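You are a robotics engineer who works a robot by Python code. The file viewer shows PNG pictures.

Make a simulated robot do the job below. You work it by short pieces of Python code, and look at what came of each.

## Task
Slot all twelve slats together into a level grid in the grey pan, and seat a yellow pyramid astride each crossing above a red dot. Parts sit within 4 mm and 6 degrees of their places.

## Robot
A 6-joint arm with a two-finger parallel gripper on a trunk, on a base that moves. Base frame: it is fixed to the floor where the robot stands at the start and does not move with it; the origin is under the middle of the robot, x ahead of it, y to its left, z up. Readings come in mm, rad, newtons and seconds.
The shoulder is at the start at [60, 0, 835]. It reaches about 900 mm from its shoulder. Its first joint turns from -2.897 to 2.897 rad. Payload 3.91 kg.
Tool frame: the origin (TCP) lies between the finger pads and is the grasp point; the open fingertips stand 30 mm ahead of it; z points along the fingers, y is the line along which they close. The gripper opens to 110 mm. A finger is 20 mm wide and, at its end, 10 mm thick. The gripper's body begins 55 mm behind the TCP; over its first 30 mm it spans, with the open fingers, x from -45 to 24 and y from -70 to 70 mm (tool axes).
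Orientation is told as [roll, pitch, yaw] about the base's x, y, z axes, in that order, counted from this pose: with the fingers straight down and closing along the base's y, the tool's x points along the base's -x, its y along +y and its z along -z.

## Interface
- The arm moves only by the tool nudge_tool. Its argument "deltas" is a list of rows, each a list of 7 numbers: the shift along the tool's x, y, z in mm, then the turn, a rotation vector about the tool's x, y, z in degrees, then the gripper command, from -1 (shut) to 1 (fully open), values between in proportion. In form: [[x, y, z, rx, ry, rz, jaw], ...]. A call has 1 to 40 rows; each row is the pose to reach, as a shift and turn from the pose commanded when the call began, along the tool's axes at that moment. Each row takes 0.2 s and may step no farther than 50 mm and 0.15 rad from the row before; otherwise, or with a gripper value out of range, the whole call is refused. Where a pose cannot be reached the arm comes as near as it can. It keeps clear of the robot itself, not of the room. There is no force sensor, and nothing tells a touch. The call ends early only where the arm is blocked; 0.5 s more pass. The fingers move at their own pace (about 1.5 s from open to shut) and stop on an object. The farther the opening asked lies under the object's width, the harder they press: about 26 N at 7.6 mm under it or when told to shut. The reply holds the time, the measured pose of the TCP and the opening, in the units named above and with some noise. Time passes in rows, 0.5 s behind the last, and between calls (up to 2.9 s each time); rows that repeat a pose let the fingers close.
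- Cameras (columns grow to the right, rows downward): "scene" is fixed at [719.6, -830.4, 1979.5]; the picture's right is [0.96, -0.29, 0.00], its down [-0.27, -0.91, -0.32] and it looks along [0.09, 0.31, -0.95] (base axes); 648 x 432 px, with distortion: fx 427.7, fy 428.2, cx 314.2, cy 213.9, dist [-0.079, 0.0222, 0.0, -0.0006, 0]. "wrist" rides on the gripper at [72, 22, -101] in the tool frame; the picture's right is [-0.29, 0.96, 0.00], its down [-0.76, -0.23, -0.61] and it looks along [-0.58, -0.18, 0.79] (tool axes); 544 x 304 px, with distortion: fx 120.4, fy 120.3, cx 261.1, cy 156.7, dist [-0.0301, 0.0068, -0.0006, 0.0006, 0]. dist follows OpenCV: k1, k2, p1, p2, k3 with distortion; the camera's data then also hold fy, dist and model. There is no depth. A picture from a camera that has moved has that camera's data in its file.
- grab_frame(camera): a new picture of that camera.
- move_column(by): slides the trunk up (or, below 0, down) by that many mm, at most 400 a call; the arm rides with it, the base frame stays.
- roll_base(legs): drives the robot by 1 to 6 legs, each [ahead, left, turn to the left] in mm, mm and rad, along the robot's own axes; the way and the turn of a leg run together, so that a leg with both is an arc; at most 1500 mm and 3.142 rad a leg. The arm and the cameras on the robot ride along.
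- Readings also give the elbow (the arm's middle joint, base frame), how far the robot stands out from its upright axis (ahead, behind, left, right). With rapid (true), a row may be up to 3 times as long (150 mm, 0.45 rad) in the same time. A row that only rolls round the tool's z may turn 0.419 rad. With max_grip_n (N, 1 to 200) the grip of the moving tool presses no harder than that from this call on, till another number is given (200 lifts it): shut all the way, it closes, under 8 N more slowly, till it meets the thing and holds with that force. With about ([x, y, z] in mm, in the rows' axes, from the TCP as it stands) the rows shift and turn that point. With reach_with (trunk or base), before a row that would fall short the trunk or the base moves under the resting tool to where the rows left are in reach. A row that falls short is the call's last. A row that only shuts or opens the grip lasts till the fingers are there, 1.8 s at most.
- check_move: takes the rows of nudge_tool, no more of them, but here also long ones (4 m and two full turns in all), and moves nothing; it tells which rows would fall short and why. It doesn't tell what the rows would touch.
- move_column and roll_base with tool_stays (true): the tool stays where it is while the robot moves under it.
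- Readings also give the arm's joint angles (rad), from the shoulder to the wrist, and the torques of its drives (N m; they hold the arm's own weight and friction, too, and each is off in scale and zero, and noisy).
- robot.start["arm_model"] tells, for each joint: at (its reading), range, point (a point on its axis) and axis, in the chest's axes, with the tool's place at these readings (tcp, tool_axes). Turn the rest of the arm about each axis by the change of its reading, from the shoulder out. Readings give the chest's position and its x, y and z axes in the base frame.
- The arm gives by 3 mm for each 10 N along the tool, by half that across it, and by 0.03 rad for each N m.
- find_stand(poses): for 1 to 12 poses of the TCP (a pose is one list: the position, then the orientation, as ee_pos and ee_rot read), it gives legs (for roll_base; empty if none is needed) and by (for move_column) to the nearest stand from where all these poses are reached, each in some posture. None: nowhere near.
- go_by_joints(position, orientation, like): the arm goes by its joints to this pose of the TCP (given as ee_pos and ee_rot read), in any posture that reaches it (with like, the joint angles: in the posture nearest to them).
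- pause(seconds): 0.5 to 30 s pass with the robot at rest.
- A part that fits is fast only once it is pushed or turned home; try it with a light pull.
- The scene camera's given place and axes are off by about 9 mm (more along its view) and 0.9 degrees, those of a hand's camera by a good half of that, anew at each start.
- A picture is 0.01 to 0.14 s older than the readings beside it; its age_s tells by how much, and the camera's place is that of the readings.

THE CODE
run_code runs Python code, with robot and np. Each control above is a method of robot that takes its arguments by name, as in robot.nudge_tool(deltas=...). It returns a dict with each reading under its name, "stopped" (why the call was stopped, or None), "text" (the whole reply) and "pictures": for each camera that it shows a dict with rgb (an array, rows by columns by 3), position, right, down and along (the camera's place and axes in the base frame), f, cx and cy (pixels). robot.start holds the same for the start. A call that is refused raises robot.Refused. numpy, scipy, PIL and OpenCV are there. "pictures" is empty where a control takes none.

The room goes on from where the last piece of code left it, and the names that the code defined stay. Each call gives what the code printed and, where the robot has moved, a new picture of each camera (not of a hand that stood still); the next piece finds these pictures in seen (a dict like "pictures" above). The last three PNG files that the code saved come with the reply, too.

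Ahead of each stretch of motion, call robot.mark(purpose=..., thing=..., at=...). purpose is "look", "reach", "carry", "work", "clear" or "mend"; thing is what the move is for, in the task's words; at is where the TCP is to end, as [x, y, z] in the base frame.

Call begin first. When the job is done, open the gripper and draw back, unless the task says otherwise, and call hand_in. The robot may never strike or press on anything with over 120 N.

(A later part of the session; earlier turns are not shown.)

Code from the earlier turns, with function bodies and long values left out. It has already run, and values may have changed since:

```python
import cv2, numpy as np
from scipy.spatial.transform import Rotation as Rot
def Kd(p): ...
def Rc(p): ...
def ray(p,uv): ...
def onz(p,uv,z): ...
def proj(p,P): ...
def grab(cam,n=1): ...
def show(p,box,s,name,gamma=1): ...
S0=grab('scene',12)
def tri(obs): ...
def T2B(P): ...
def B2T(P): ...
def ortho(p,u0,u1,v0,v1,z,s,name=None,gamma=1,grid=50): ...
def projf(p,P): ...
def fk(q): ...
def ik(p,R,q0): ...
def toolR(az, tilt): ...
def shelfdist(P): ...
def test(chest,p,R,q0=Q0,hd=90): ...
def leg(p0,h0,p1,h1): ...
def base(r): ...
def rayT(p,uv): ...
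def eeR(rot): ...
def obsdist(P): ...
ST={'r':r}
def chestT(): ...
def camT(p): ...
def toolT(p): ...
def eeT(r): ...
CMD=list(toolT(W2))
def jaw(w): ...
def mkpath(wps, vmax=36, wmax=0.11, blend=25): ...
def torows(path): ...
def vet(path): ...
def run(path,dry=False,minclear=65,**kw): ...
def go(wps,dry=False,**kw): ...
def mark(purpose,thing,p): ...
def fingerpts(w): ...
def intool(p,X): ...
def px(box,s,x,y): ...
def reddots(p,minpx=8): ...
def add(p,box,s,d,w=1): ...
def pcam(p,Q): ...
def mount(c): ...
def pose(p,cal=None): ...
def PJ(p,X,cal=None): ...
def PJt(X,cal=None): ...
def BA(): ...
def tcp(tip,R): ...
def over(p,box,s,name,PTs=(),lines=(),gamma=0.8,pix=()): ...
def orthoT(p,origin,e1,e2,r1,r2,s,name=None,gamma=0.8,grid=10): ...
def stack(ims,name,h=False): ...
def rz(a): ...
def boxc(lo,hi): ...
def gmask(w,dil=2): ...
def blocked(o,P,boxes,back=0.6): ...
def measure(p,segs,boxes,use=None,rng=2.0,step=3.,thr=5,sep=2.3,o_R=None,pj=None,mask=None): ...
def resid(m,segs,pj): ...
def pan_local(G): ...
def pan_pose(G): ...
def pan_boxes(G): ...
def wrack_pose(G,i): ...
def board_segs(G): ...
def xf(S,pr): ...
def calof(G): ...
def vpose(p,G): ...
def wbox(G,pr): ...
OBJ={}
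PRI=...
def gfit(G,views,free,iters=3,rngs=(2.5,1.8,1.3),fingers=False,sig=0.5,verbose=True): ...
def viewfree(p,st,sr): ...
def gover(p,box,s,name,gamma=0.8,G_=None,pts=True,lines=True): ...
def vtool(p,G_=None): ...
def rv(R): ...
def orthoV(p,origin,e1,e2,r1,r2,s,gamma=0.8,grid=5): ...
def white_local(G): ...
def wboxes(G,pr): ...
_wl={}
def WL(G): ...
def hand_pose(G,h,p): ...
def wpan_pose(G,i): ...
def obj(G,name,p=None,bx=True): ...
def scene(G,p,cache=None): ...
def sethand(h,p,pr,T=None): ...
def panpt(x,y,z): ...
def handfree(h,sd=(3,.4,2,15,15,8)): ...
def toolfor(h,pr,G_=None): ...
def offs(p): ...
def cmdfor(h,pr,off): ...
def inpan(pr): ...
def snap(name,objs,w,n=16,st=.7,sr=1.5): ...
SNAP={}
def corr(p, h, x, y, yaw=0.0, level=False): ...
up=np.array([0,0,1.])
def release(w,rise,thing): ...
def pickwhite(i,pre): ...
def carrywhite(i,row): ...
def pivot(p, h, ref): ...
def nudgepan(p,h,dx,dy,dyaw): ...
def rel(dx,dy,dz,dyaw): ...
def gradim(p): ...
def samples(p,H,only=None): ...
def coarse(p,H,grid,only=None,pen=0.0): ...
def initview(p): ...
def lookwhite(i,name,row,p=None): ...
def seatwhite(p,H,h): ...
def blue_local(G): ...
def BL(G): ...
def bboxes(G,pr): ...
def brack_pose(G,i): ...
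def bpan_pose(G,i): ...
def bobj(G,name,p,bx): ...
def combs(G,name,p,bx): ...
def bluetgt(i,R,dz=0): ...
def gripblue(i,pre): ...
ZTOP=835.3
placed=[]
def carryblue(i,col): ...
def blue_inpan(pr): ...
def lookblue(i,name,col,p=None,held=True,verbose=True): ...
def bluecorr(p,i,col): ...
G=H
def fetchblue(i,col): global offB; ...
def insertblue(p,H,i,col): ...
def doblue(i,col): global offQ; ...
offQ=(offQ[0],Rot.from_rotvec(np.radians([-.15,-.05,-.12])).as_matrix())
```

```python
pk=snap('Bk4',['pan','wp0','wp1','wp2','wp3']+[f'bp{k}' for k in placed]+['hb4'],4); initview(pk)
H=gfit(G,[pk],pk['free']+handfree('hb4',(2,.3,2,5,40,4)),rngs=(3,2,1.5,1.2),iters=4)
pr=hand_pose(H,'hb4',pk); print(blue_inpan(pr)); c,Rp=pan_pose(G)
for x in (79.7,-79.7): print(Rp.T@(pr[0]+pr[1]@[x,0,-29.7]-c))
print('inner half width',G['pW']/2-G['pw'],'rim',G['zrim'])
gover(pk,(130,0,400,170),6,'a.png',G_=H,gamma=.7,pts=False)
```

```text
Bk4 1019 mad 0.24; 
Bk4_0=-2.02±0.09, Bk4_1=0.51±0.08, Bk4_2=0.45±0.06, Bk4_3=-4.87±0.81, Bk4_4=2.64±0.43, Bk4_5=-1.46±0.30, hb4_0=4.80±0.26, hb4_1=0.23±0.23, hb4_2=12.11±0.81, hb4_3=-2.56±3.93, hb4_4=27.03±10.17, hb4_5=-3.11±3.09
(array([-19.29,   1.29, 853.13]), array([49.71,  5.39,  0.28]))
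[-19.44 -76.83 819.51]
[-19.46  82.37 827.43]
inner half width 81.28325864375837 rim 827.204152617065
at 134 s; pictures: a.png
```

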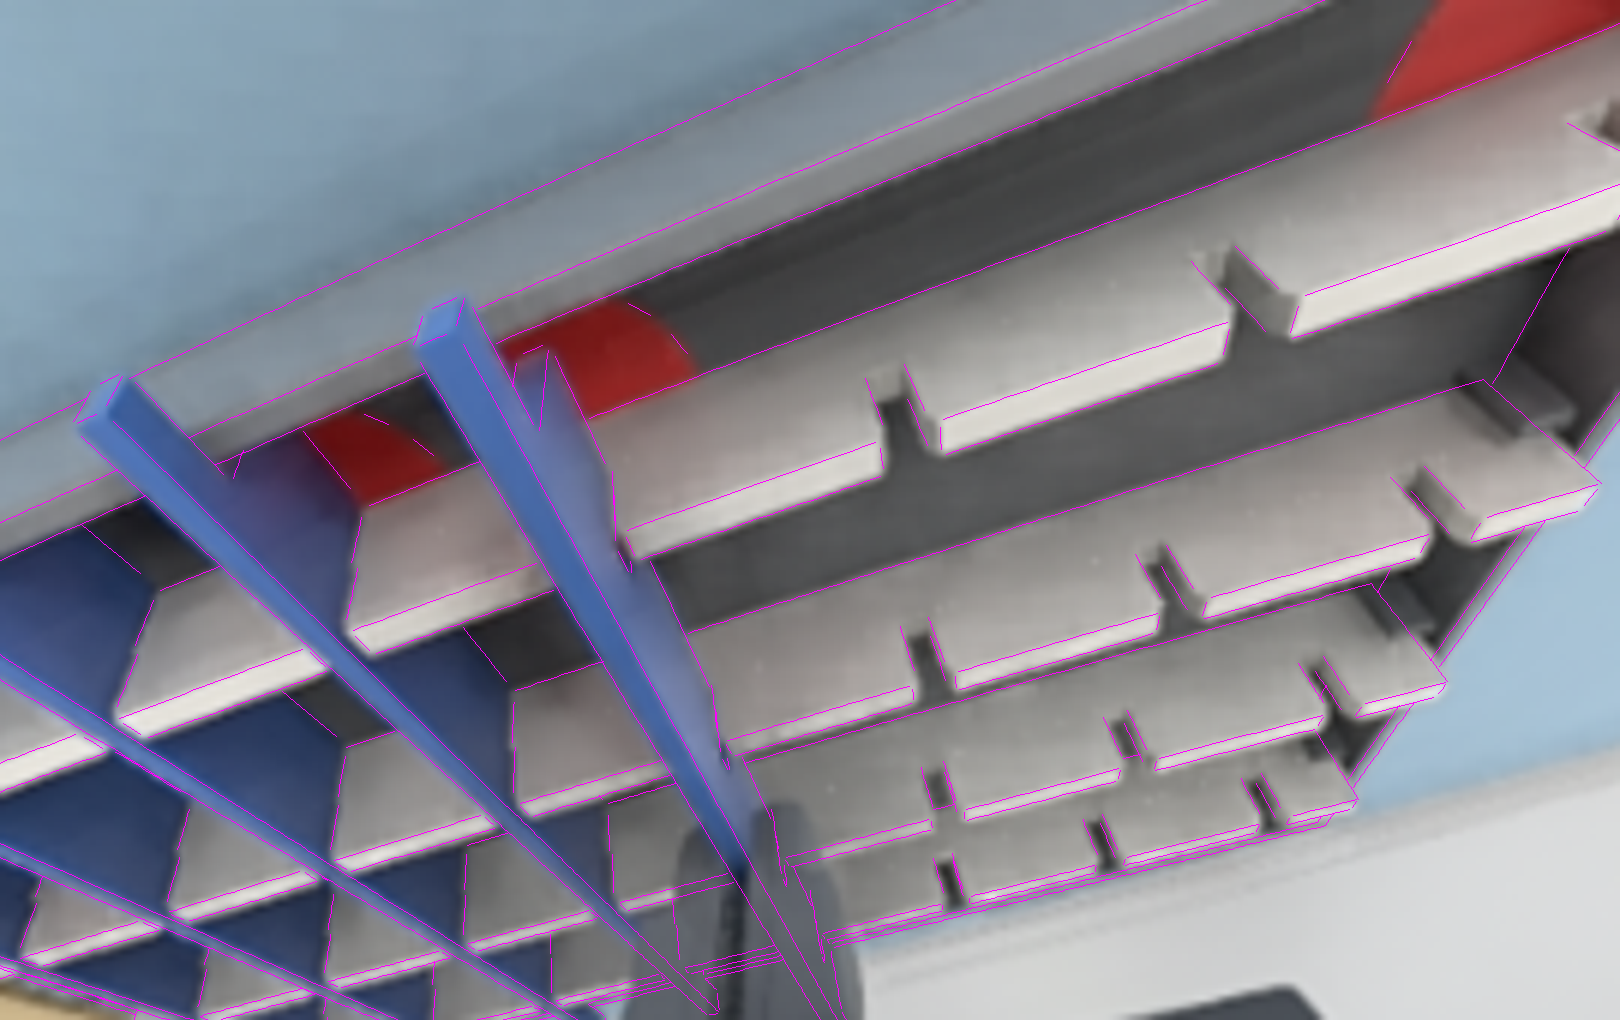

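```python
p0,R0_=CMD[0].copy(),CMD[1].copy()
mark('mend','blue slat',p0+up*26)
r=run([(p0+up*z-Rp[:,1]*y,R0_,-1.) for z,y in ((5,0),(13,0),(20,0),(24,.4),(26,.7))])
pl=snap('Bl4',['pan','wp0','wp1','wp2','wp3']+[f'bp{k}' for k in placed]+['hb4'],4); initview(pl)
H=gfit(G,[pl],pl['free']+handfree('hb4',(2,.3,2,5,40,4)),rngs=(3,2,1.5,1.2),iters=4)
pr=hand_pose(H,'hb4',pl); print(blue_inpan(pr),r['joint torques'],vtool(pl,H)[0]-CMD[0],rv(vtool(pl,H)[1]@CMD[1].T))
for x in (79.7,-79.7): print(Rp.T@(pr[0]+pr[1]@[x,0,-29.7]-c))
q=dict(SNAP['Bh4']); K=gfit(G,[q],q['free']+handfree('hb4',(2,.3,2,5,40,4)),rngs=(2,1.5,1.2))
stack([show(z_,(180,40,280,150),7,'a.png',.6) for z_ in (SNAP['Bh4'],pl)],'a.png',h=True)
```

```text
rows 5 clear 115 ikerr 0.0 min elbow 1.03 qend [-0.43  0.87  1.03 -0.27  0.87  0.64]
t 135.7 stopped None w 3.1 ee [307.37 416.35 876.3 ] dev [-1.59 -1.8   3.09] [ 0.04  0.03 -0.03] chest z 937.1
Bl4 1051 mad 0.23; 
Bl4_0=-1.52±0.11, Bl4_1=-1.09±0.08, Bl4_2=-0.22±0.06, Bl4_3=-1.14±0.75, Bl4_4=1.24±0.47, Bl4_5=-4.24±0.31, hb4_0=4.60±0.27, hb4_1=0.22±0.22, hb4_2=12.25±0.80, hb4_3=-3.90±3.85, hb4_4=21.64±9.12, hb4_5=-3.60±3.04
(array([-18.52,   0.11, 860.24]), array([26.35,  0.88, -0.11])) [0.0, -21.12, -0.05, -7.26, -0.23, -0.29, -0.01] [-2.18 -1.8   1.93] [ 0.03 -0.05 -0.14]
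[-18.55 -78.78 828.45]
[-18.53  80.56 832.65]
Bh4 1003 mad 0.19; 
Bh4_0=-1.61±0.12, Bh4_1=-1.52±0.09, Bh4_2=1.03±0.07, Bh4_3=-0.87±0.79, Bh4_4=0.47±0.52, Bh4_5=-3.58±0.33, hb4_0=4.44±0.27, hb4_1=0.21±0.22, hb4_2=12.17±0.75, hb4_3=-4.27±3.82, hb4_4=6.91±9.26, hb4_5=-3.01±2.95
at 136 s; pictures: scene, wrist, a.png
```

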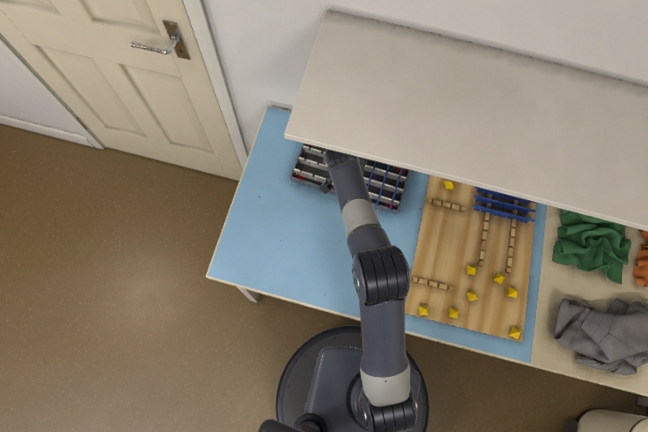

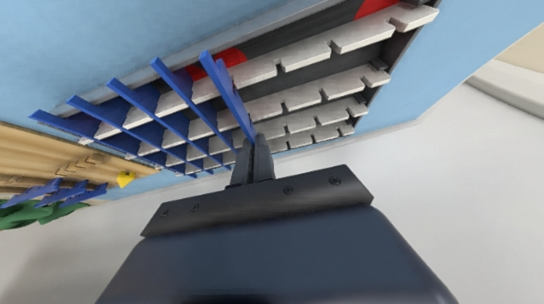

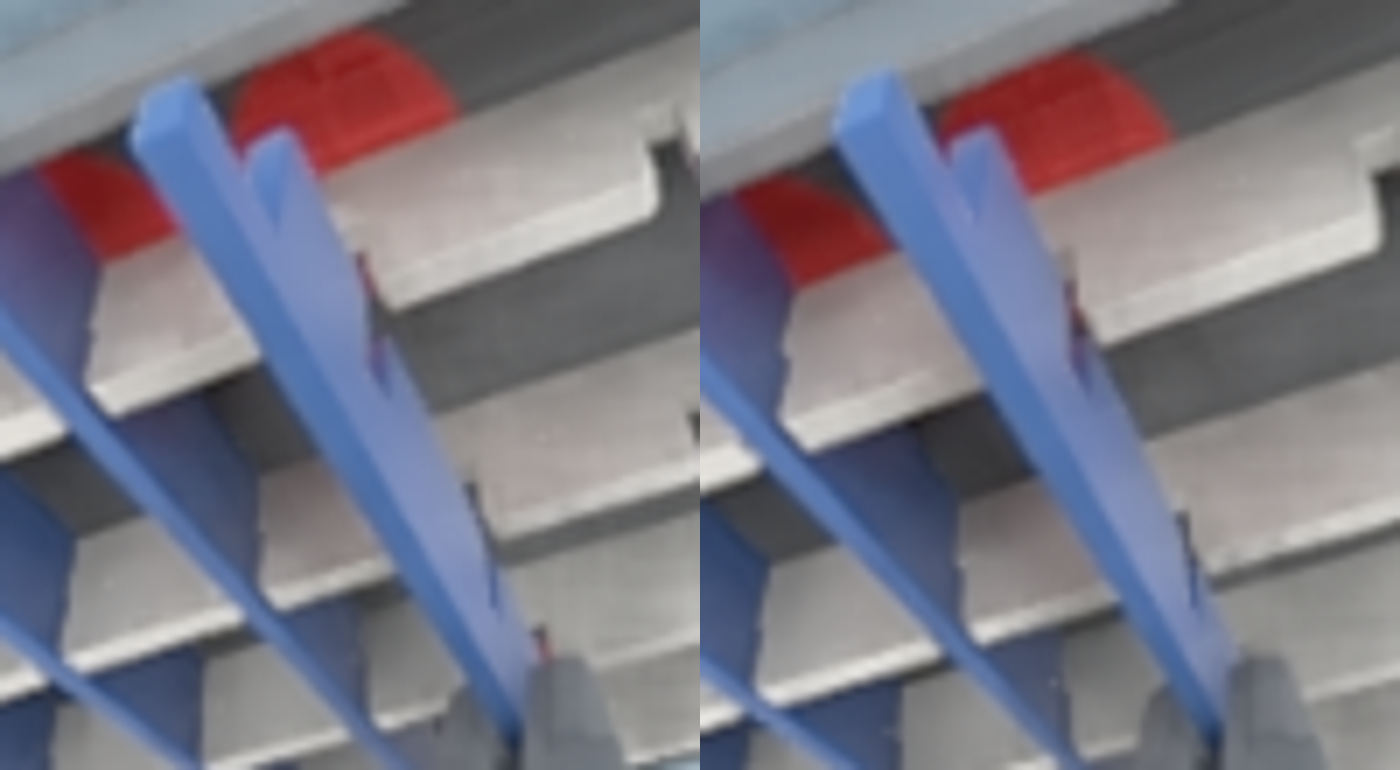

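```python
G.update(H)
pr=hand_pose(G,'hb4',pl); piv=pr[0]+pr[1]@[0,0,-29.7]
dR=Rot.from_rotvec(Rp[:,0]*-0.020).as_matrix()
p1=piv+dR@(CMD[0]-piv)+Rp@[-0.6,-1.15,0]; R1=dR@CMD[1]
z0=eeT(ST['r'])[0][2]
mark('mend','blue slat',p1-up*26)
r=run([(p1-up*x,R1,-1.) for x in (0,1.5,4,7,9.5)])
print(r['joint torques'],z0-eeT(r)[0][2])
pm=snap('Bm4',['pan','wp0','wp1','wp2','wp3']+[f'bp{k}' for k in placed]+['hb4'],4); initview(pm)
H=gfit(G,[pm],pm['free']+handfree('hb4',(.5,.3,.5,5,10,4)),rngs=(2,1.5,1.2))
pr=hand_pose(H,'hb4',pm); print(blue_inpan(pr))
for x in (79.7,-79.7): print(Rp.T@(pr[0]+pr[1]@[x,0,-29.7]-c))
```

```text
rows 5 clear 114 ikerr 0.0 min elbow 1.02 qend [-0.43  0.88  1.03 -0.26  0.87  0.63]
t 137.1 stopped None w 3.1 ee [306.68 415.2  865.6 ] dev [-1.67 -2.69  1.76] [0.1  0.07 0.05] chest z 937.2
[0.93, -20.72, -0.04, -7.34, -0.05, -0.23, -0.1] 10.699999999999932
Bm4 1014 mad 0.20; 
Bm4_0=-1.46±0.10, Bm4_1=-1.15±0.08, Bm4_2=0.30±0.06, Bm4_3=-0.50±0.80, Bm4_4=1.62±0.46, Bm4_5=-3.52±0.31, hb4_0=4.83±0.23, hb4_1=0.17±0.19, hb4_2=12.18±0.43, hb4_3=-5.45±3.81, hb4_4=19.90±7.29, hb4_5=-3.04±2.78
(array([-19.63,  -1.57, 850.12]), array([5.48, 4.48, 0.87]))
[-19.69 -81.11 819.99]
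[-19.83  78.29 820.86]
at 137 s; pictures: scene, wrist
```

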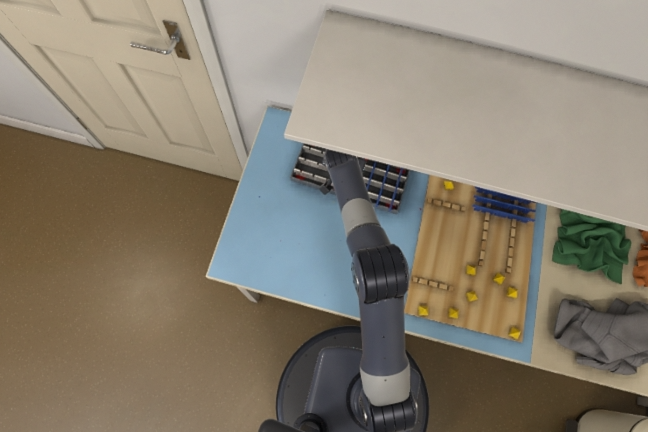

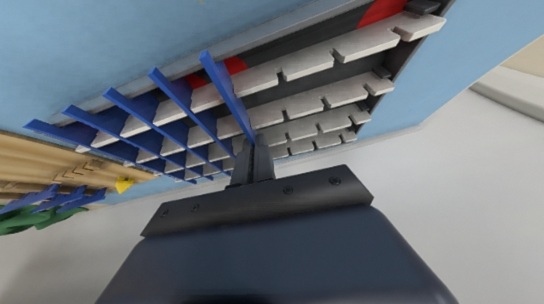

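```python
G.update(H)
p0,R0_=CMD[0].copy(),CMD[1].copy(); z0=eeT(ST['r'])[0][2]; d=850.1-ZTOP+1.0
r=run([(p0+Rp[:,1]*y-up*x,R0_,-1.) for y,x in ((.8,0),(1.2,1.5),(1.2,4.5),(1.2,8.5),(1.2,12.5),(1.2,d-1),(1.2,d))])
went=z0-eeT(r)[0][2]; print(went,d,r['joint torques'])
def letgoblue(i,col):
    mark('clear','blue slat',CMD[0])
    run([(CMD[0].copy(),CMD[1].copy(),jaw(14))]); placed.append(col)
    p3,H=lookblue(i,f'Bj{i}',col,held=False,verbose=False); G.update(H)
    print('seat x,y,z',np.array([G[f'bp{c}{col}'] for c in 'xyz']))
    gover(p3,(130,0,400,170),4,'b.png',gamma=.7,pts=False,lines=False)
    assert abs(G[f'bpz{col}'])<1.3
if went>d-3.2: letgoblue(4,3)
```

```text
rows 7 clear 119 ikerr 0.0 min elbow 1.02 qend [-0.43  0.91  1.04 -0.27  0.84  0.64]
t 138.8 stopped None w 3.1 ee [307.3  418.54 849.7 ] dev [-1.13 -0.55  1.66] [0.1  0.07 0.05] chest z 937.2
15.899999999999977 15.800000000000068 [1.01, -19.7, -0.08, -6.18, -0.07, -0.19, -0.1]
rows 1 clear 129 ikerr 0.0 min elbow 1.04 qend [-0.43  0.91  1.04 -0.27  0.84  0.64]
t 139.4 stopped None w 14.3 ee [307.06 416.86 848.9 ] dev [-1.38 -2.24  0.86] [0.04 0.07 0.05] chest z 937.1
off [-2.59 -1.63  1.57] [ 0.06  0.03 -0.09] [0.34, -21.2, -0.03, -7.09, -0.14, -0.27, -0.04]
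seat x,y,z [ 0.15  0.42 -0.18]
at 139 s; pictures: scene, wrist, b.png
```

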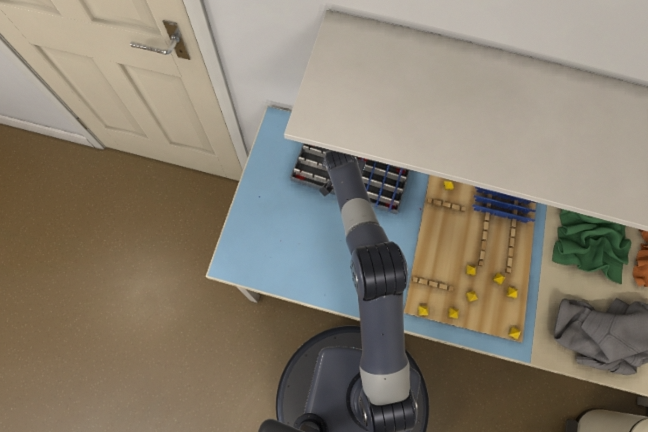

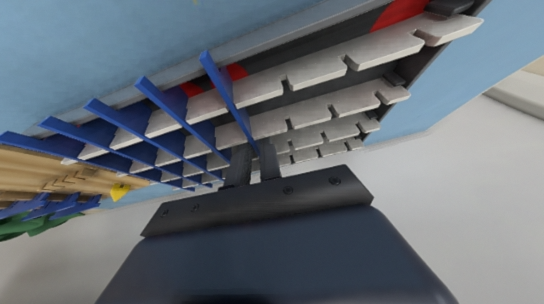

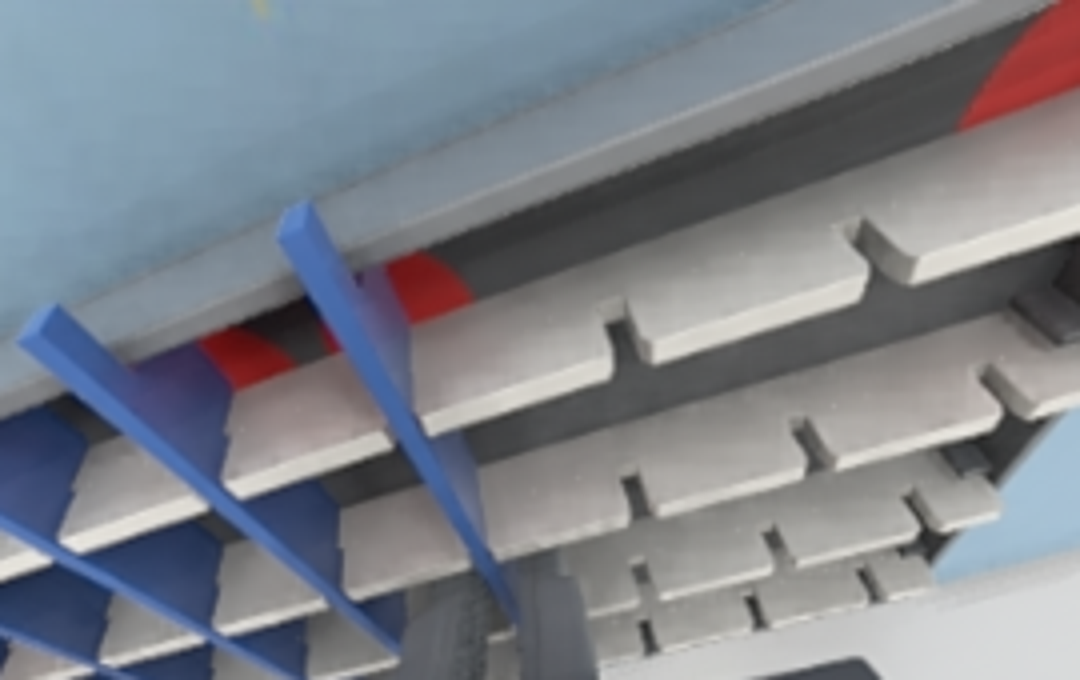

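```python
def insertblue(p,H,i,col):
    G.update(H); h=f'hb{i}'; c,Rp=pan_pose(G)
    q,a=blue_inpan(hand_pose(G,h,p)); bot=q+np.cross(a/1000,[0,0,-29])
    wx=np.array([G[f'wpx{k}'] for k in range(4)])
    dd=np.array([(col-3.5)*G['pitch']+wx.mean()-bot[0],-0.45-bot[1],-1-a[2]]); print('corr',dd)
    p1,R1=nudgepan(p,h,*(dd*[.85,.85,1]))
    d=q[2]-ZTOP+0.8; z0=eeT(ST['r'])[0][2]; tq=ST['r']['joint torques'][1]; Ra=eeT(ST['r'])[1]; d1=q[2]-G['bh']-G['zrim']+5
    mark('carry','blue slat',p1-up*d)
    r=run([(p1-up*x,R1,-1.) for x in (0.5,3,7,11,d1-2,d1)])
    went=z0-eeT(r)[0][2]; tilt=rv(eeT(r)[1]@Ra.T); print('went',round(went,1),'of',round(d1,1),'torque',tq,r['joint torques'][1],tilt)
    assert went>d1-2.3 and r['joint torques'][1]-tq<2.2 and abs(tilt[0])<0.45 and not r['stopped']
    p1=p1+Rp[:,1]*0.4
    r=run([(p1-up*x,R1,-1.) for x in (d1+2,d1+5.5,d1+9.5,d-4,d-1.3,d)])
    went=z0-eeT(r)[0][2]; print('went',round(went,1),'of',round(d,1),'torque',tq,r['joint torques'][1])
    assert went>d-3.4 and not r['stopped']
    letgoblue(i,col)
offQ=(offQ[0]+[0,0.7,0],Rot.from_rotvec(np.radians([-.05,-.02,-.2])).as_matrix())
def doblue(i,col):
    global offQ
    p,H=fetchblue(i,col)
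    pt,Rt=vtool(p,H); offQ=(0.4*offQ[0]+0.6*(pt-CMD[0]+[-.5,.45,0]),offQ[1])
    q,a=blue_inpan(hand_pose(H,f'hb{i}',p))
    assert abs(q[0]-(col-3.5)*G['pitch'])<3 and abs(q[1])<3 and np.abs(a).max()<15 and 866<q[2]<872 and len(p['_m']['t'])>500
    insertblue(p,H,i,col)
doblue(5,2)
```

```text
rows 21 clear 92 ikerr 0.0 min elbow 0.85 qend [ 0.25  0.99  0.88 -0.46  1.19  1.47]
t 144.3 stopped None w 3.2 ee [775.7  398.87 848.8 ] dev [-1.2  -0.72  1.98] [ 0.21 -0.04  0.12] chest z 936.0
Bg5 287 mad 0.35; 
Bg5_0=-1.42±0.13, Bg5_1=3.23±0.12, Bg5_2=-2.19±0.17, Bg5_3=-1.27±1.40, Bg5_4=-0.21±1.36, Bg5_5=0.09±0.80, ku5=784.80±0.17, kv5=402.85±0.23, ka5=2.78±2.90
hand [ 4.33  0.02 14.91 -0.26 -1.26 -4.31] off [-0.46  3.23 -1.28] [-0.01 -0.07  0.17]
rows 20 clear 90 ikerr 0.0 min elbow 0.84 qend [-0.5   0.91  0.93 -0.28  0.94  0.69]
t 148.7 stopped None w 3.1 ee [268.82 416.9  878.  ] dev [-0.16 -3.8   0.17] [-0.22 -0.31 -0.23] chest z 937.3
Bh5 948 mad 0.22; 
Bh5_0=-1.67±0.19, Bh5_1=-0.04±0.12, Bh5_2=1.52±0.09, Bh5_3=-0.22±0.98, Bh5_4=1.47±0.80, Bh5_5=-0.95±0.40, hb5_0=4.29±0.17, hb5_1=-0.09±0.15, hb5_2=14.80±0.27, hb5_3=-0.83±3.66, hb5_4=-0.91±1.94, hb5_5=-4.79±1.97, wpx0=0.14±0.12, wpy0=0.47±0.04, wpx1=0.27±0.13, wpy1=0.39±0.08, wpx2=0.27±0.17, wpy2=0.62±0.16, wpx3=0.55±0.21, wpy3=0.55±0.23, bpx4=0.65±0.45, bpy4=-0.47±0.34, bpz4=-0.08±0.45, bpx3=-0.02±0.40, bpy3=0.30±0.41, bpz3=0.29±0.64
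held [-58.62  -1.58 866.97] [-2.78 -3.15 -5.29] bottom err x 1.63 y -1.67 | white x [0.14 0.27 0.27 0.55] y [0.47 0.39 0.62 0.55]
off [-2.06 -3.33  1.54] [-0.24 -0.22 -0.36] [0.37, -21.23, -0.1, -7.63, -0.19, -0.39, -0.02]
corr [-1.33  1.22  4.29]
rows 6 clear 117 ikerr 0.0 min elbow 0.93 qend [-0.49  0.93  0.94 -0.29  0.91  0.7 ]
t 150.2 stopped None w 3.1 ee [265.44 419.86 864.7 ] dev [-2.52 -1.96  1.99] [ 0.19 -0.23 -0.09] chest z 937.2
went 13.3 of 15.1 torque -21.23 -21.95 [0.41 0.08 0.39]
rows 6 clear 127 ikerr 0.0 min elbow 0.94 qend [-0.49  0.96  0.96 -0.3   0.87  0.71]
t 151.6 stopped None w 3.1 ee [265.78 420.07 848.8 ] dev [-2.21 -2.15  3.43] [-0.09 -0.16 -0.  ] chest z 937.3
went 29.2 of 32.5 torque -21.23 -19.27
rows 1 clear 136 ikerr 0.0 min elbow 0.96 qend [-0.49  0.96  0.96 -0.3   0.87  0.71]
t 152.2 stopped None w 14.1 ee [266.57 421.27 846.8 ] dev [-1.42 -0.95  1.43] [-0.15 -0.15 -0.06] chest z 937.2
off [-2.52 -2.85  1.81] [-0.12 -0.06  0.09] [0.21, -22.23, -0.08, -6.83, -0.23, -0.38, 0.0]
seat x,y,z [0.3  0.21 0.47]
at 152 s; pictures: scene, wrist, a.png, b.png
```

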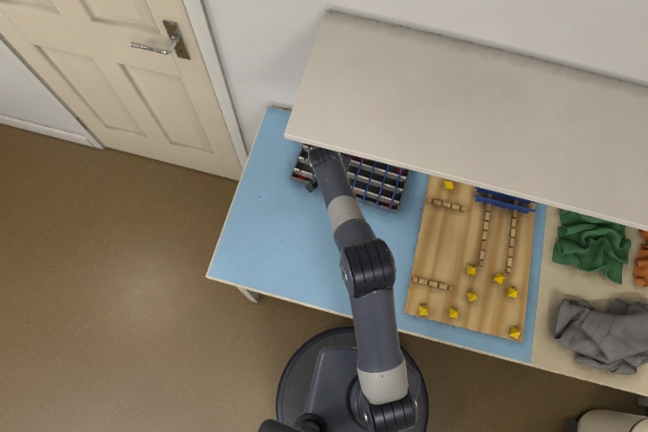

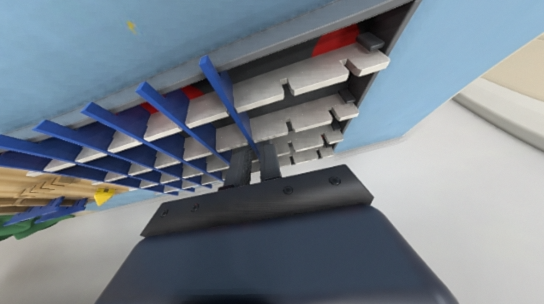

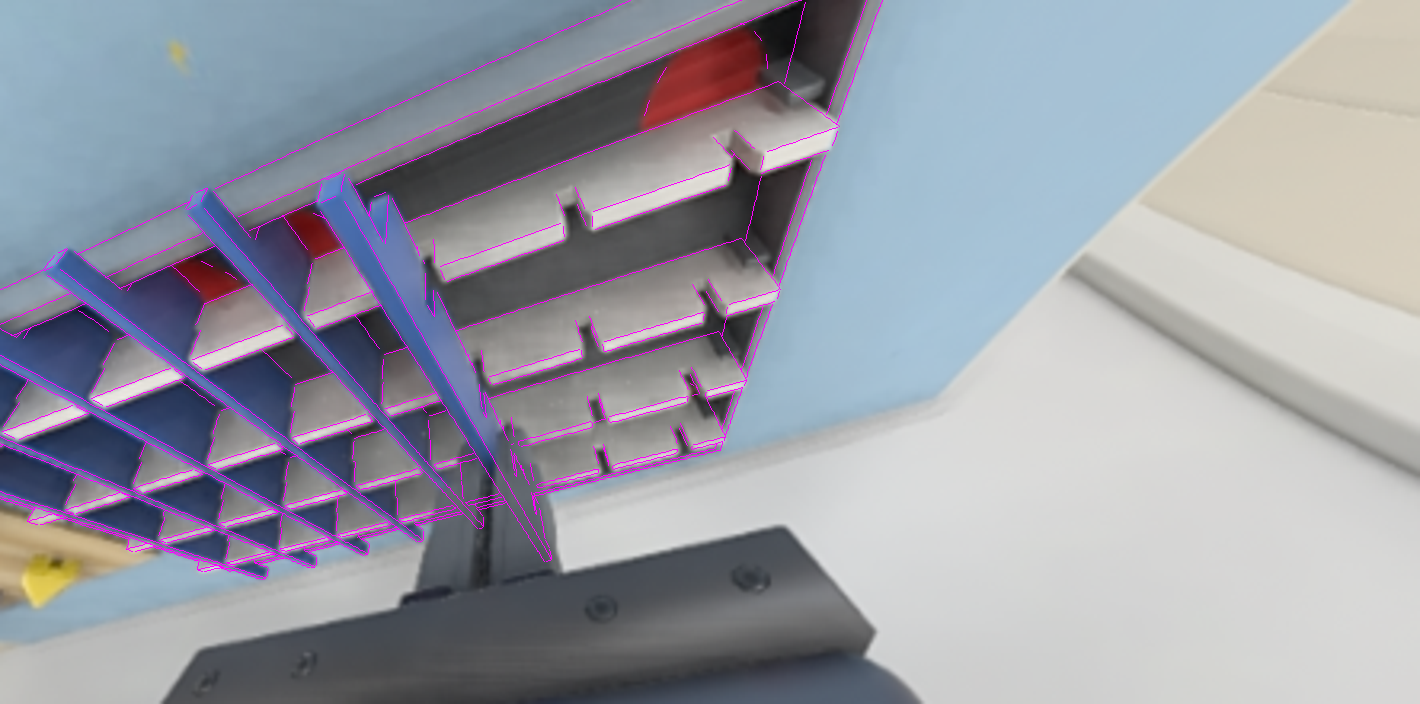

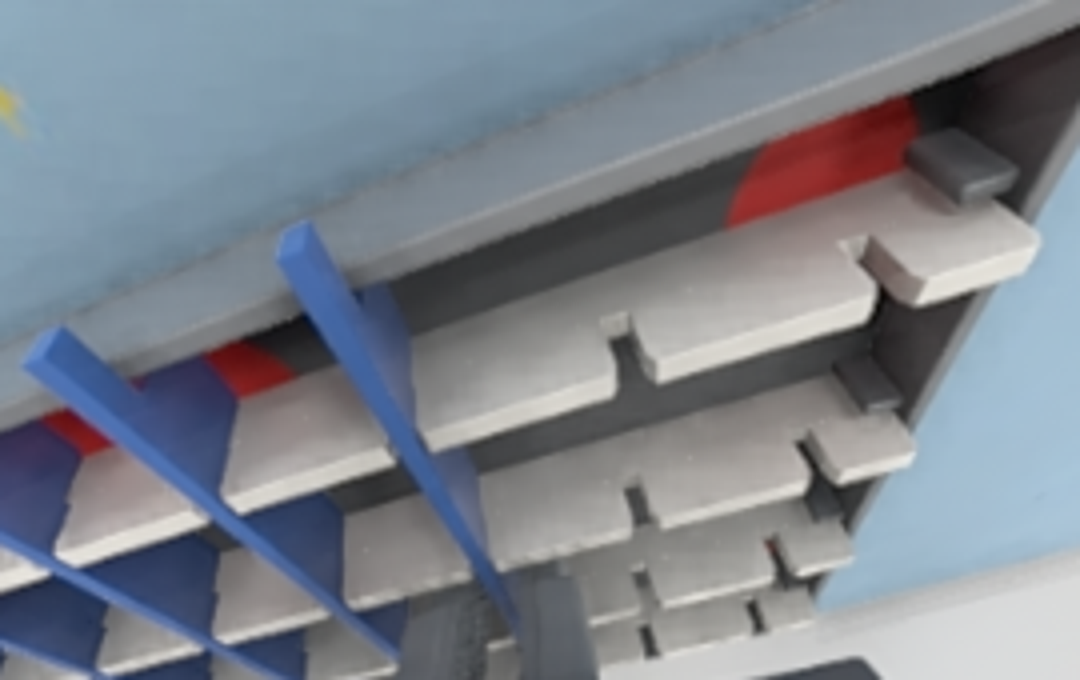

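```python
def initview(p):
    n=p['name']; g=np.arange(-2.1,2.2,.7)
    cen=np.array([0,3.0,-1.4]) if n.startswith('Bg') else np.array([-1.7,-.6,.9]) if n[0]=='B' else p.get('cen',np.zeros(3))
    for i in range(6):
        G[f'{n}_{i}']=cen[i] if i<3 else 0.; PRI[f'{n}_{i}']=(G[f'{n}_{i}'],PRI[f'{n}_{i}'][1])
    G.update(coarse(p,G,{f'{n}_{i}':g for i in range(3)},only=[o for o in p['objs'] if o[0]!='h']))
offB=np.array([-0.5,2.7,0.])
doblue(6,1)
```

```text
rows 22 clear 93 ikerr 0.0 min elbow 0.68 qend [ 0.24  1.08  0.71 -0.44  1.27  1.44]
t 157.3 stopped None w 3.4 ee [774.93 427.28 848.6 ] dev [-1.67 -2.14  1.14] [-0.1   0.13  0.2 ] chest z 936.6
Bg6 152 mad 0.32; 
Bg6_0=-0.31±0.27, Bg6_1=3.23±0.14, Bg6_2=-1.06±0.67, Bg6_3=0.01±1.47, Bg6_4=0.26±1.47, Bg6_5=1.35±0.94, ku6=784.79±0.23, kv6=431.04±0.33, ka6=3.77±2.93
hand [ 2.21  0.38 12.39 -4.63 -0.34 -1.95] off [-2.29  2.02  0.6 ] [-0.27 -0.02  0.09]
rows 21 clear 90 ikerr 0.0 min elbow 0.66 qend [-0.55  0.98  0.8  -0.3   1.03  0.74]
t 162.1 stopped None w 3.3 ee [224.93 419.78 882.  ] dev [-2.89 -2.55  1.14] [-0.22 -0.21 -0.05] chest z 938.3
Bh6 812 mad 0.24; 
Bh6_0=-1.36±0.17, Bh6_1=-1.57±0.14, Bh6_2=0.37±0.14, Bh6_3=-0.09±1.07, Bh6_4=0.68±0.89, Bh6_5=1.89±0.43, hb6_0=2.19±0.21, hb6_1=0.40±0.15, hb6_2=12.44±0.27, hb6_3=-6.70±3.86, hb6_4=-0.03±1.95, hb6_5=-2.92±1.98, wpx0=0.30±0.15, wpy0=0.46±0.06, wpx1=0.13±0.17, wpy1=0.38±0.10, wpx2=0.10±0.19, wpy2=0.58±0.18, wpx3=0.18±0.22, wpy3=0.52±0.23, bpx3=0.00±0.44, bpy3=0.38±0.36, bpz3=0.15±0.46, bpx2=0.06±0.39, bpy2=0.26±0.42, bpz2=0.40±0.63
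held [-100.99   -1.93  868.22] [-0.65 -1.7   0.46] bottom err x -0.67 y -1.95 | white x [0.3  0.13 0.1  0.18] y [0.46 0.38 0.58 0.52]
off [-3.85 -4.26  2.11] [-0.12 -0.23 -0.  ] [0.67, -22.16, -0.12, -7.6, -0.16, -0.29, -0.05]
corr [ 0.85  1.5  -1.46]
rows 6 clear 121 ikerr 0.0 min elbow 0.79 qend [-0.55  1.    0.81 -0.3   0.99  0.75]
t 163.8 stopped None w 3.3 ee [227.71 421.75 867.  ] dev [-0.92 -1.8   2.52] [-0.33 -0.2   0.03] chest z 938.3
went 15.0 of 16.4 torque -22.16 -23.36 [-0.11  0.01 -0.  ]
rows 6 clear 133 ikerr 0.0 min elbow 0.81 qend [-0.55  1.02  0.82 -0.31  0.96  0.76]
t 165.2 stopped None w 3.3 ee [227.49 423.03 848.9 ] dev [-1.16 -0.91  1.76] [-0.21 -0.11  0.08] chest z 938.3
went 33.1 of 33.7 torque -22.16 -23.05
rows 1 clear 143 ikerr 0.0 min elbow 0.82 qend [-0.55  1.02  0.82 -0.31  0.96  0.76]
t 165.9 stopped None w 14.2 ee [227.64 423.36 848.8 ] dev [-1.01 -0.58  1.66] [-0.22 -0.21  0.03] chest z 938.2
off [-2.98 -2.94  2.72] [-0.06 -0.15  0.12] [0.5, -22.68, -0.15, -7.24, -0.1, -0.3, -0.1]
seat x,y,z [0.85 0.35 0.27]
at 166 s; pictures: scene, wrist, a.png, b.png
```

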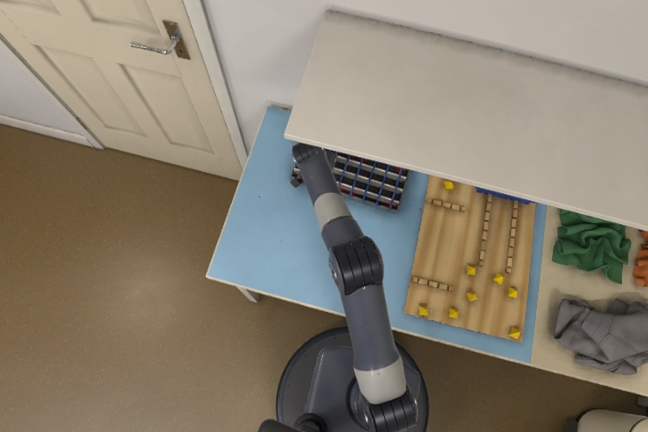

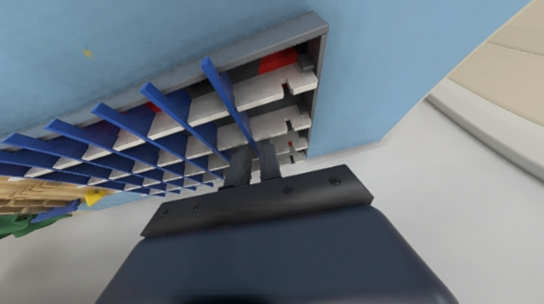

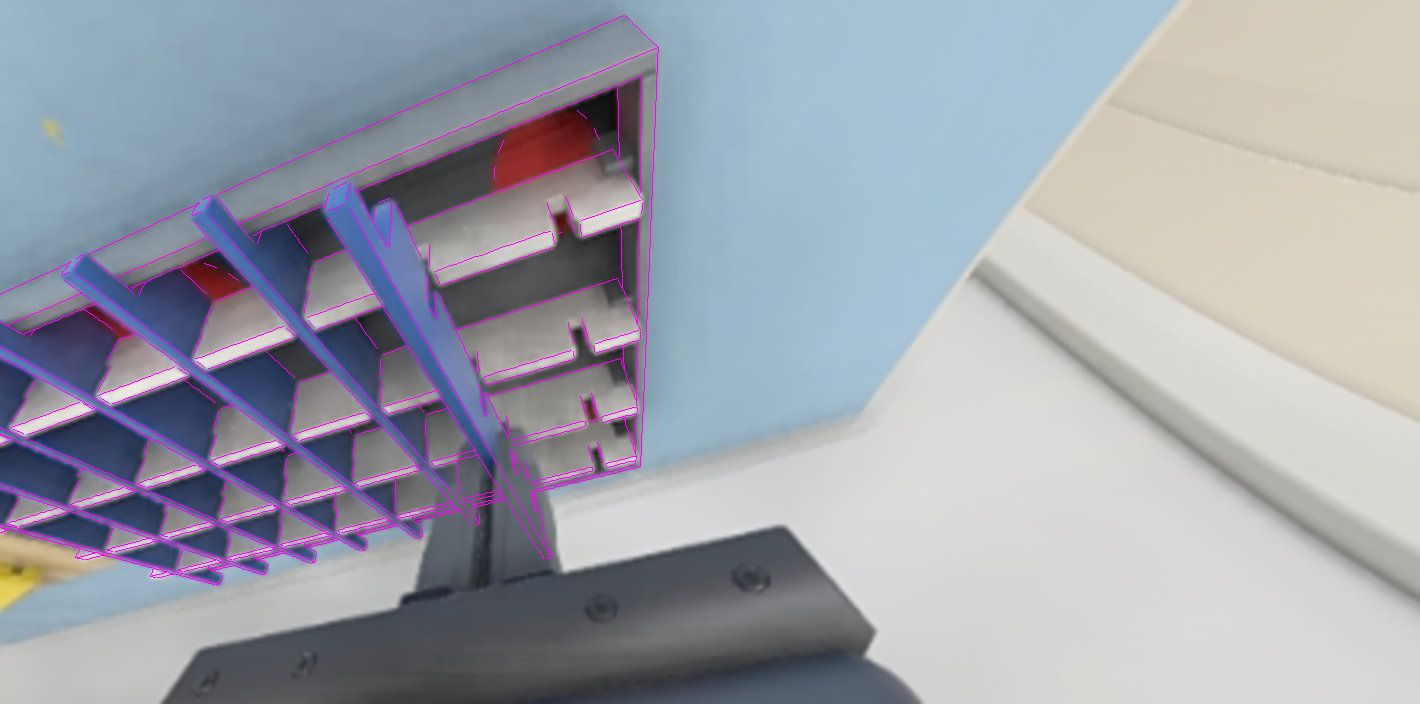

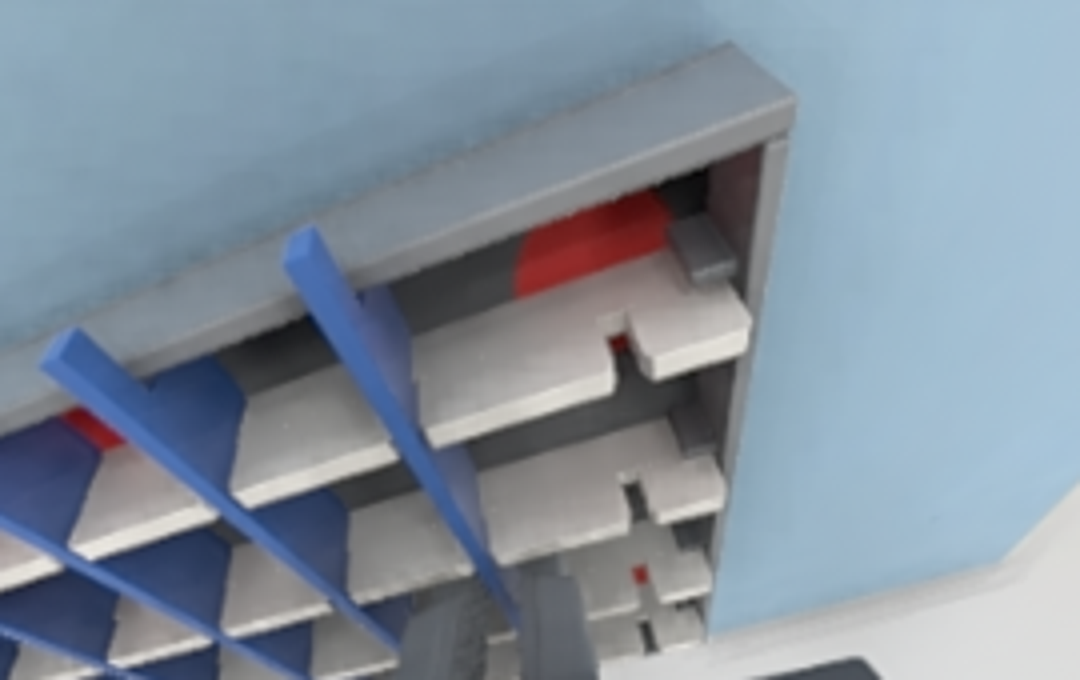

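```python
offB=np.array([-1.4,2.3,0.2])
doblue(7,0)
```

```text
rows 23 clear 95 ikerr 0.0 min elbow 0.43 qend [ 0.23  1.2   0.48 -0.43  1.38  1.4 ]
t 171.2 stopped None w 3.6 ee [776.75 457.77 849.2 ] dev [-0.41 -1.63  1.94] [-0.    0.02  0.08] chest z 936.0
Bg7 76 mad 0.55; 
Bg7_0=-0.52±0.66, Bg7_1=4.07±0.67, Bg7_2=0.17±0.77, Bg7_3=-0.17±1.48, Bg7_4=0.07±1.48, Bg7_5=0.16±1.45, ku7=784.62±0.61, kv7=461.39±0.61, ka7=3.00±2.99
hand [ 4.12  0.8  11.09 -1.38 -0.82 -3.51] off [-1.12  2.76  2.11] [-0.08 -0.05  0.13]
rows 22 clear 93 ikerr 0.0 min elbow 0.43 qend [-0.6   1.07  0.62 -0.3   1.12  0.76]
t 176.1 stopped None w 3.5 ee [186.94 426.23 885.  ] dev [-1.5  -1.82  2.98] [-0.16  0.22 -0.03] chest z 937.1
Bh7 688 mad 0.21; 
Bh7_0=-2.50±0.15, Bh7_1=-1.55±0.16, Bh7_2=0.50±0.18, Bh7_3=-1.19±1.15, Bh7_4=1.55±0.95, Bh7_5=3.43±0.42, hb7_0=4.21±0.21, hb7_1=0.70±0.15, hb7_2=11.12±0.27, hb7_3=-6.07±3.65, hb7_4=-0.64±1.94, hb7_5=-4.16±1.94, wpx0=0.46±0.18, wpy0=0.53±0.06, wpx1=0.31±0.20, wpy1=0.43±0.11, wpx2=0.23±0.22, wpy2=0.51±0.19, wpx3=0.28±0.23, wpy3=0.43±0.23, bpx2=-0.10±0.43, bpy2=0.27±0.24, bpz2=0.74±0.46, bpx1=0.28±0.40, bpy1=0.26±0.41, bpz1=0.87±0.66
held [-140.66   -0.78  868.36] [-3.25  8.48  0.13] bottom err x -0.54 y -0.88 | white x [0.46 0.31 0.23 0.28] y [0.53 0.43 0.51 0.43]
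off [-3.94 -3.86  2.43] [-0.23  0.21 -0.04] [0.54, -23.17, -0.08, -7.55, -0.2, -0.38, -0.01]
corr [ 0.85  0.43 -1.13]
rows 6 clear 130 ikerr 0.0 min elbow 0.62 qend [-0.6   1.09  0.64 -0.3   1.08  0.77]
t 177.6 stopped None w 3.5 ee [187.61 427.24 867.  ] dev [-1.57 -1.12  1.49] [-0.16  0.12 -0.01] chest z 937.0
went 18.0 of 16.5 torque -23.17 -23.97 [-0.01 -0.1  -0.05]
rows 6 clear 142 ikerr 0.0 min elbow 0.64 qend [-0.6   1.1   0.66 -0.31  1.05  0.78]
t 179.1 stopped None w 3.5 ee [186.76 427.65 849.5 ] dev [-2.45 -1.11  1.34] [-0.22  0.12 -0.12] chest z 937.1
went 35.5 of 33.9 torque -23.17 -23.28
rows 1 clear 152 ikerr 0.0 min elbow 0.66 qend [-0.6   1.11  0.66 -0.31  1.05  0.78]
t 179.9 stopped None w 14.4 ee [187.28 426.44 849.7 ] dev [-1.93 -2.32  1.54] [-0.29  0.02 -0.11] chest z 937.0
off [-3.57 -3.25  2.13] [-0.15  0.16  0.04] [0.14, -23.64, -0.06, -7.67, -0.27, -0.23, -0.01]
seat x,y,z [ 0.36 -0.08  0.06]
at 180 s; pictures: scene, wrist, a.png, b.png
```

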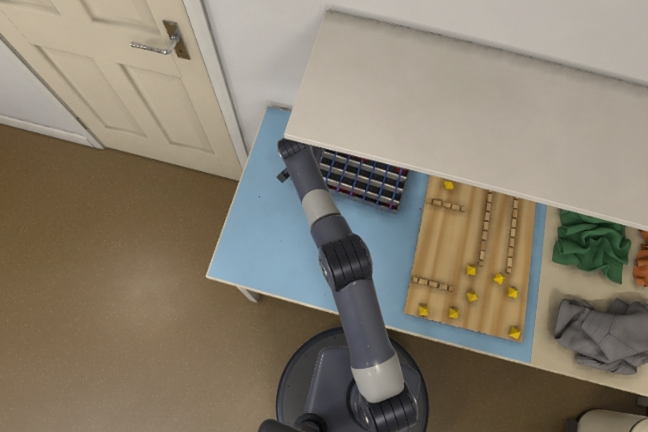

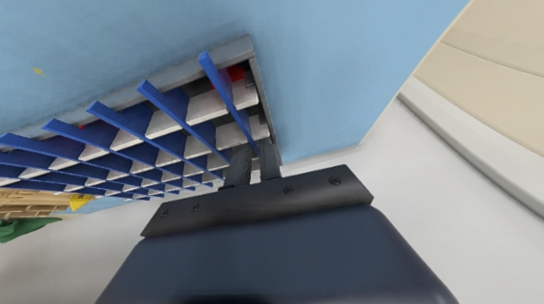

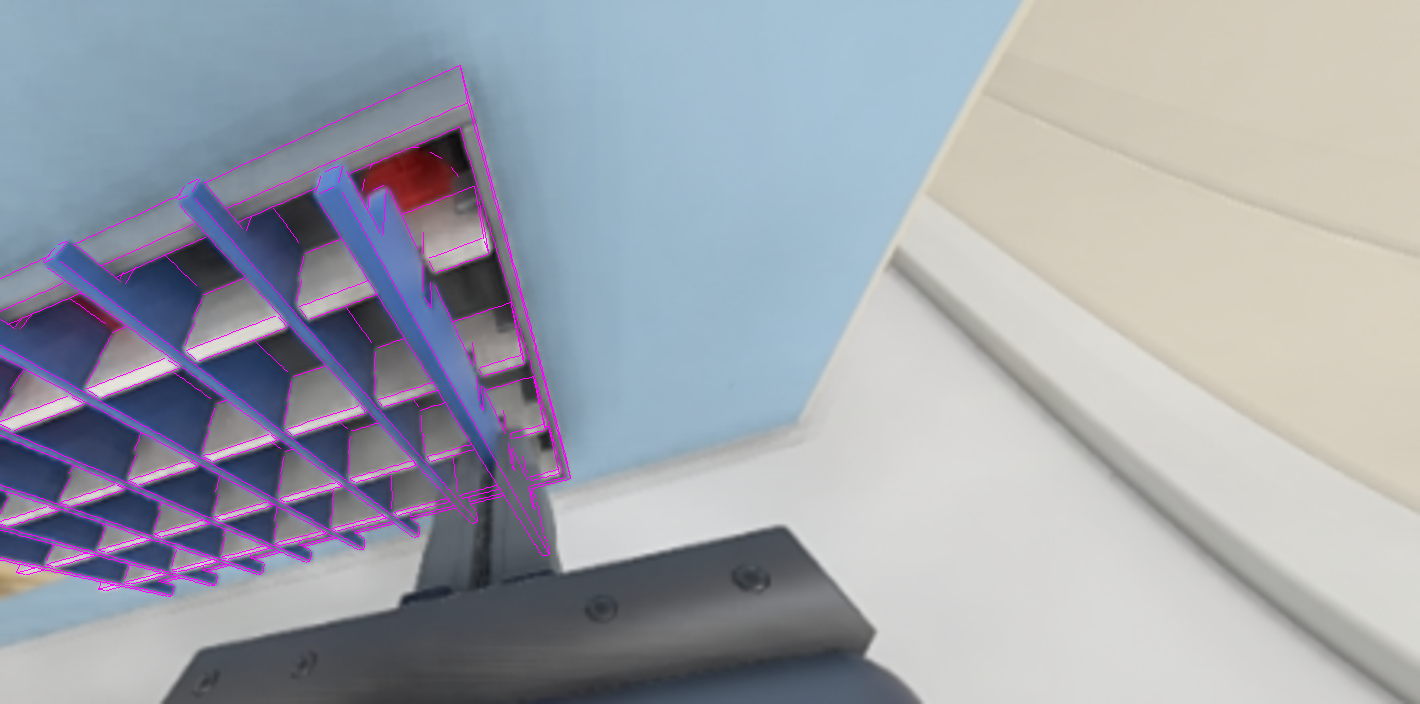

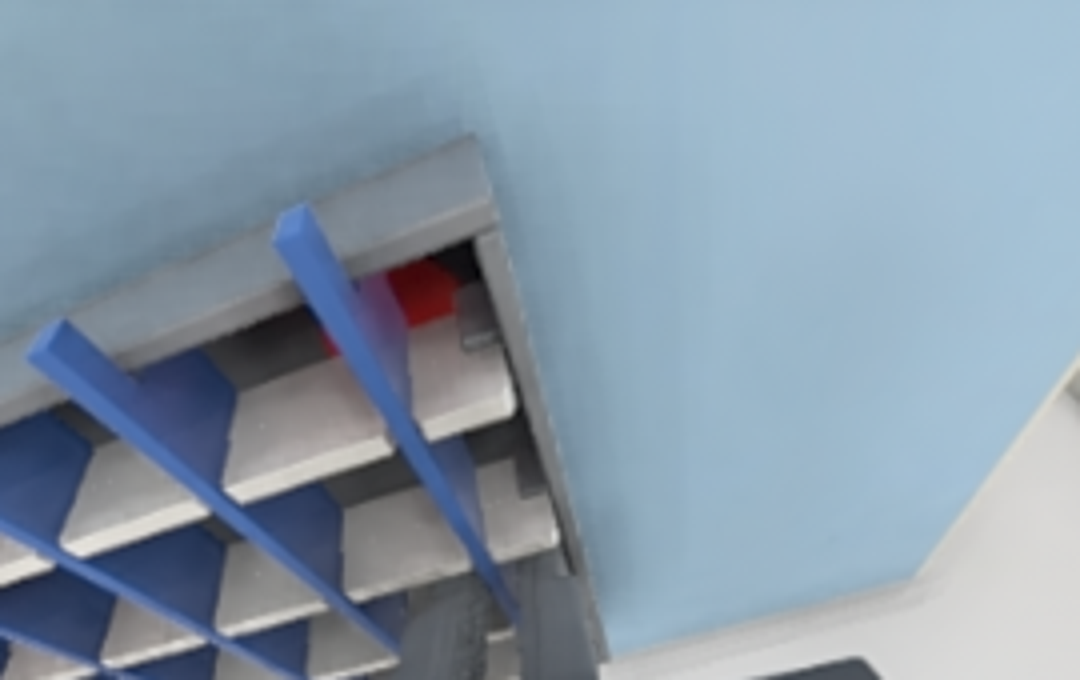

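```python
def blocked(o,P,boxes,back=0.6):
    d=P-o; Ln=np.linalg.norm(d,axis=1); out=np.zeros(len(P),bool)
    for b in boxes:
        if len(b)==2:
            N,D=b; den=d@N.T; num=(D-0.12)-N@o; den=np.where(np.abs(den)<1e-9,1e-9,den); t=num/den
            tn=np.where(den<0,t,-1e9).max(1); tf=np.where(den>0,t,1e9).min(1)
        else:
            c,Rb,h=b; oo=(o-c)@Rb; dd=d@Rb; dd=np.where(np.abs(dd)<1e-9,1e-9,dd); h=np.array(h)-0.15
            t1=(-h-oo)/dd;t2=(h-oo)/dd; tn=np.minimum(t1,t2).max(1); tf=np.maximum(t1,t2).min(1)
        out|=(tn<tf)&(tf>0)&(tn<1-back/Ln)
    return out
G.update(ys=25.,yk=11.,yh=31.,yn=6.,yd=6.,yt=1.5,yz=803.)
def pyr_local(G):   # origin at the middle of the underside
    s=G['ys']/2;k=G['yk'];h=G['yh'];n=G['yn']/2;d=G['yd'];t=G['yt']/2;S=[]
    for q in range(4):
        F=[[(s,-s+.7,0),(s,-n-.7,0)],[(s,n+.7,0),(s,s-.7,0)],[(s,-s+.7,k),(s,s-.7,k)],[(s,s,.7),(s,s,k-.7)],[(s,s,k),(t,t,h)],[(s,-n,.7),(s,-n,d-.5)],[(s,n,.7),(s,n,d-.5)],[(s,-n+.7,d),(s,n-.7,d)]]
        S+=list(np.array(F,float)@rz(q*np.pi/2).T)
    return np.array(S)
def YL(G):
    k=('y',)+tuple(G[x] for x in 'ys yk yh yn yd yt'.split())
    if k not in _wl: _wl[k]=pyr_local(G)
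    return _wl[k]
def ypoly(G,pr):
    s=G['ys']/2;k=G['yk'];h=G['yh'];t=G['yt']/2; N=[(0,0,-1),(0,0,1)];D=[0,h]
    for q in range(4):
        Rq=rz(q*np.pi/2); N.append(Rq@[1,0,0]);D.append(s); n=np.array([h-k,0,s-t]);n/=np.linalg.norm(n); N.append(Rq@n);D.append(n@[s,0,k])
    N=np.array(N,float)@pr[1].T; return [(N,np.array(D)+N@pr[0])]
def yrack_pose(G,i): return np.array([G[f'yu{i}'],G[f'yv{i}'],G['yz']]),rz(G[f'ya{i}']/1000)
SPOT=[(0,3),(3,3),(4,3),(7,3),(0,0),(3,0),(4,0),(7,0)]
def ypan_pose(G,j):
    c,Rp=pan_pose(G); col,row=SPOT[j]
    return c+Rp@[(col-3.5)*G['pitch']+G[f'ypx{j}'],(row-1.5)*G['pitch']+G[f'ypy{j}'],G['zf']+G['wh']-G['yd']+G[f'ypz{j}']],Rp@Rot.from_rotvec([G[f'ypr{j}']/1000,G[f'ypp{j}']/1000,G[f'ypa{j}']/1000]).as_matrix()
def yobj(G,name,p,bx):
    pr=yrack_pose(G,int(name[2])) if name[:2]=='yr' else ypan_pose(G,int(name[2])) if name[:2]=='yp' else hand_pose(G,name,p)
    return xf(YL(G),pr),(ypoly(G,pr) if bx else [])
OBJ.update(yr=yobj,yp=yobj,hy=yobj)
for j in range(8):
    for c_ in 'xyzarp': G[f'yp{c_}{j}']=0.
S2=grab('scene',24); S2.update(name='S2',mask=S0['mask'])
orthoV(S2,(0,0,814),(1,0,0),(0,1,0),(550,900),(30,480),3.4,gamma=0.9,grid=20).save('a.png')
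show(SNAP['Bg0'],(100,65,260,185),10,'b.png',0.8)
show(SNAP['Wg3'],(0,0,240,175),6.5,'c.png',0.8)
```

```text
at 180 s; pictures: a.png, b.png, c.png
```

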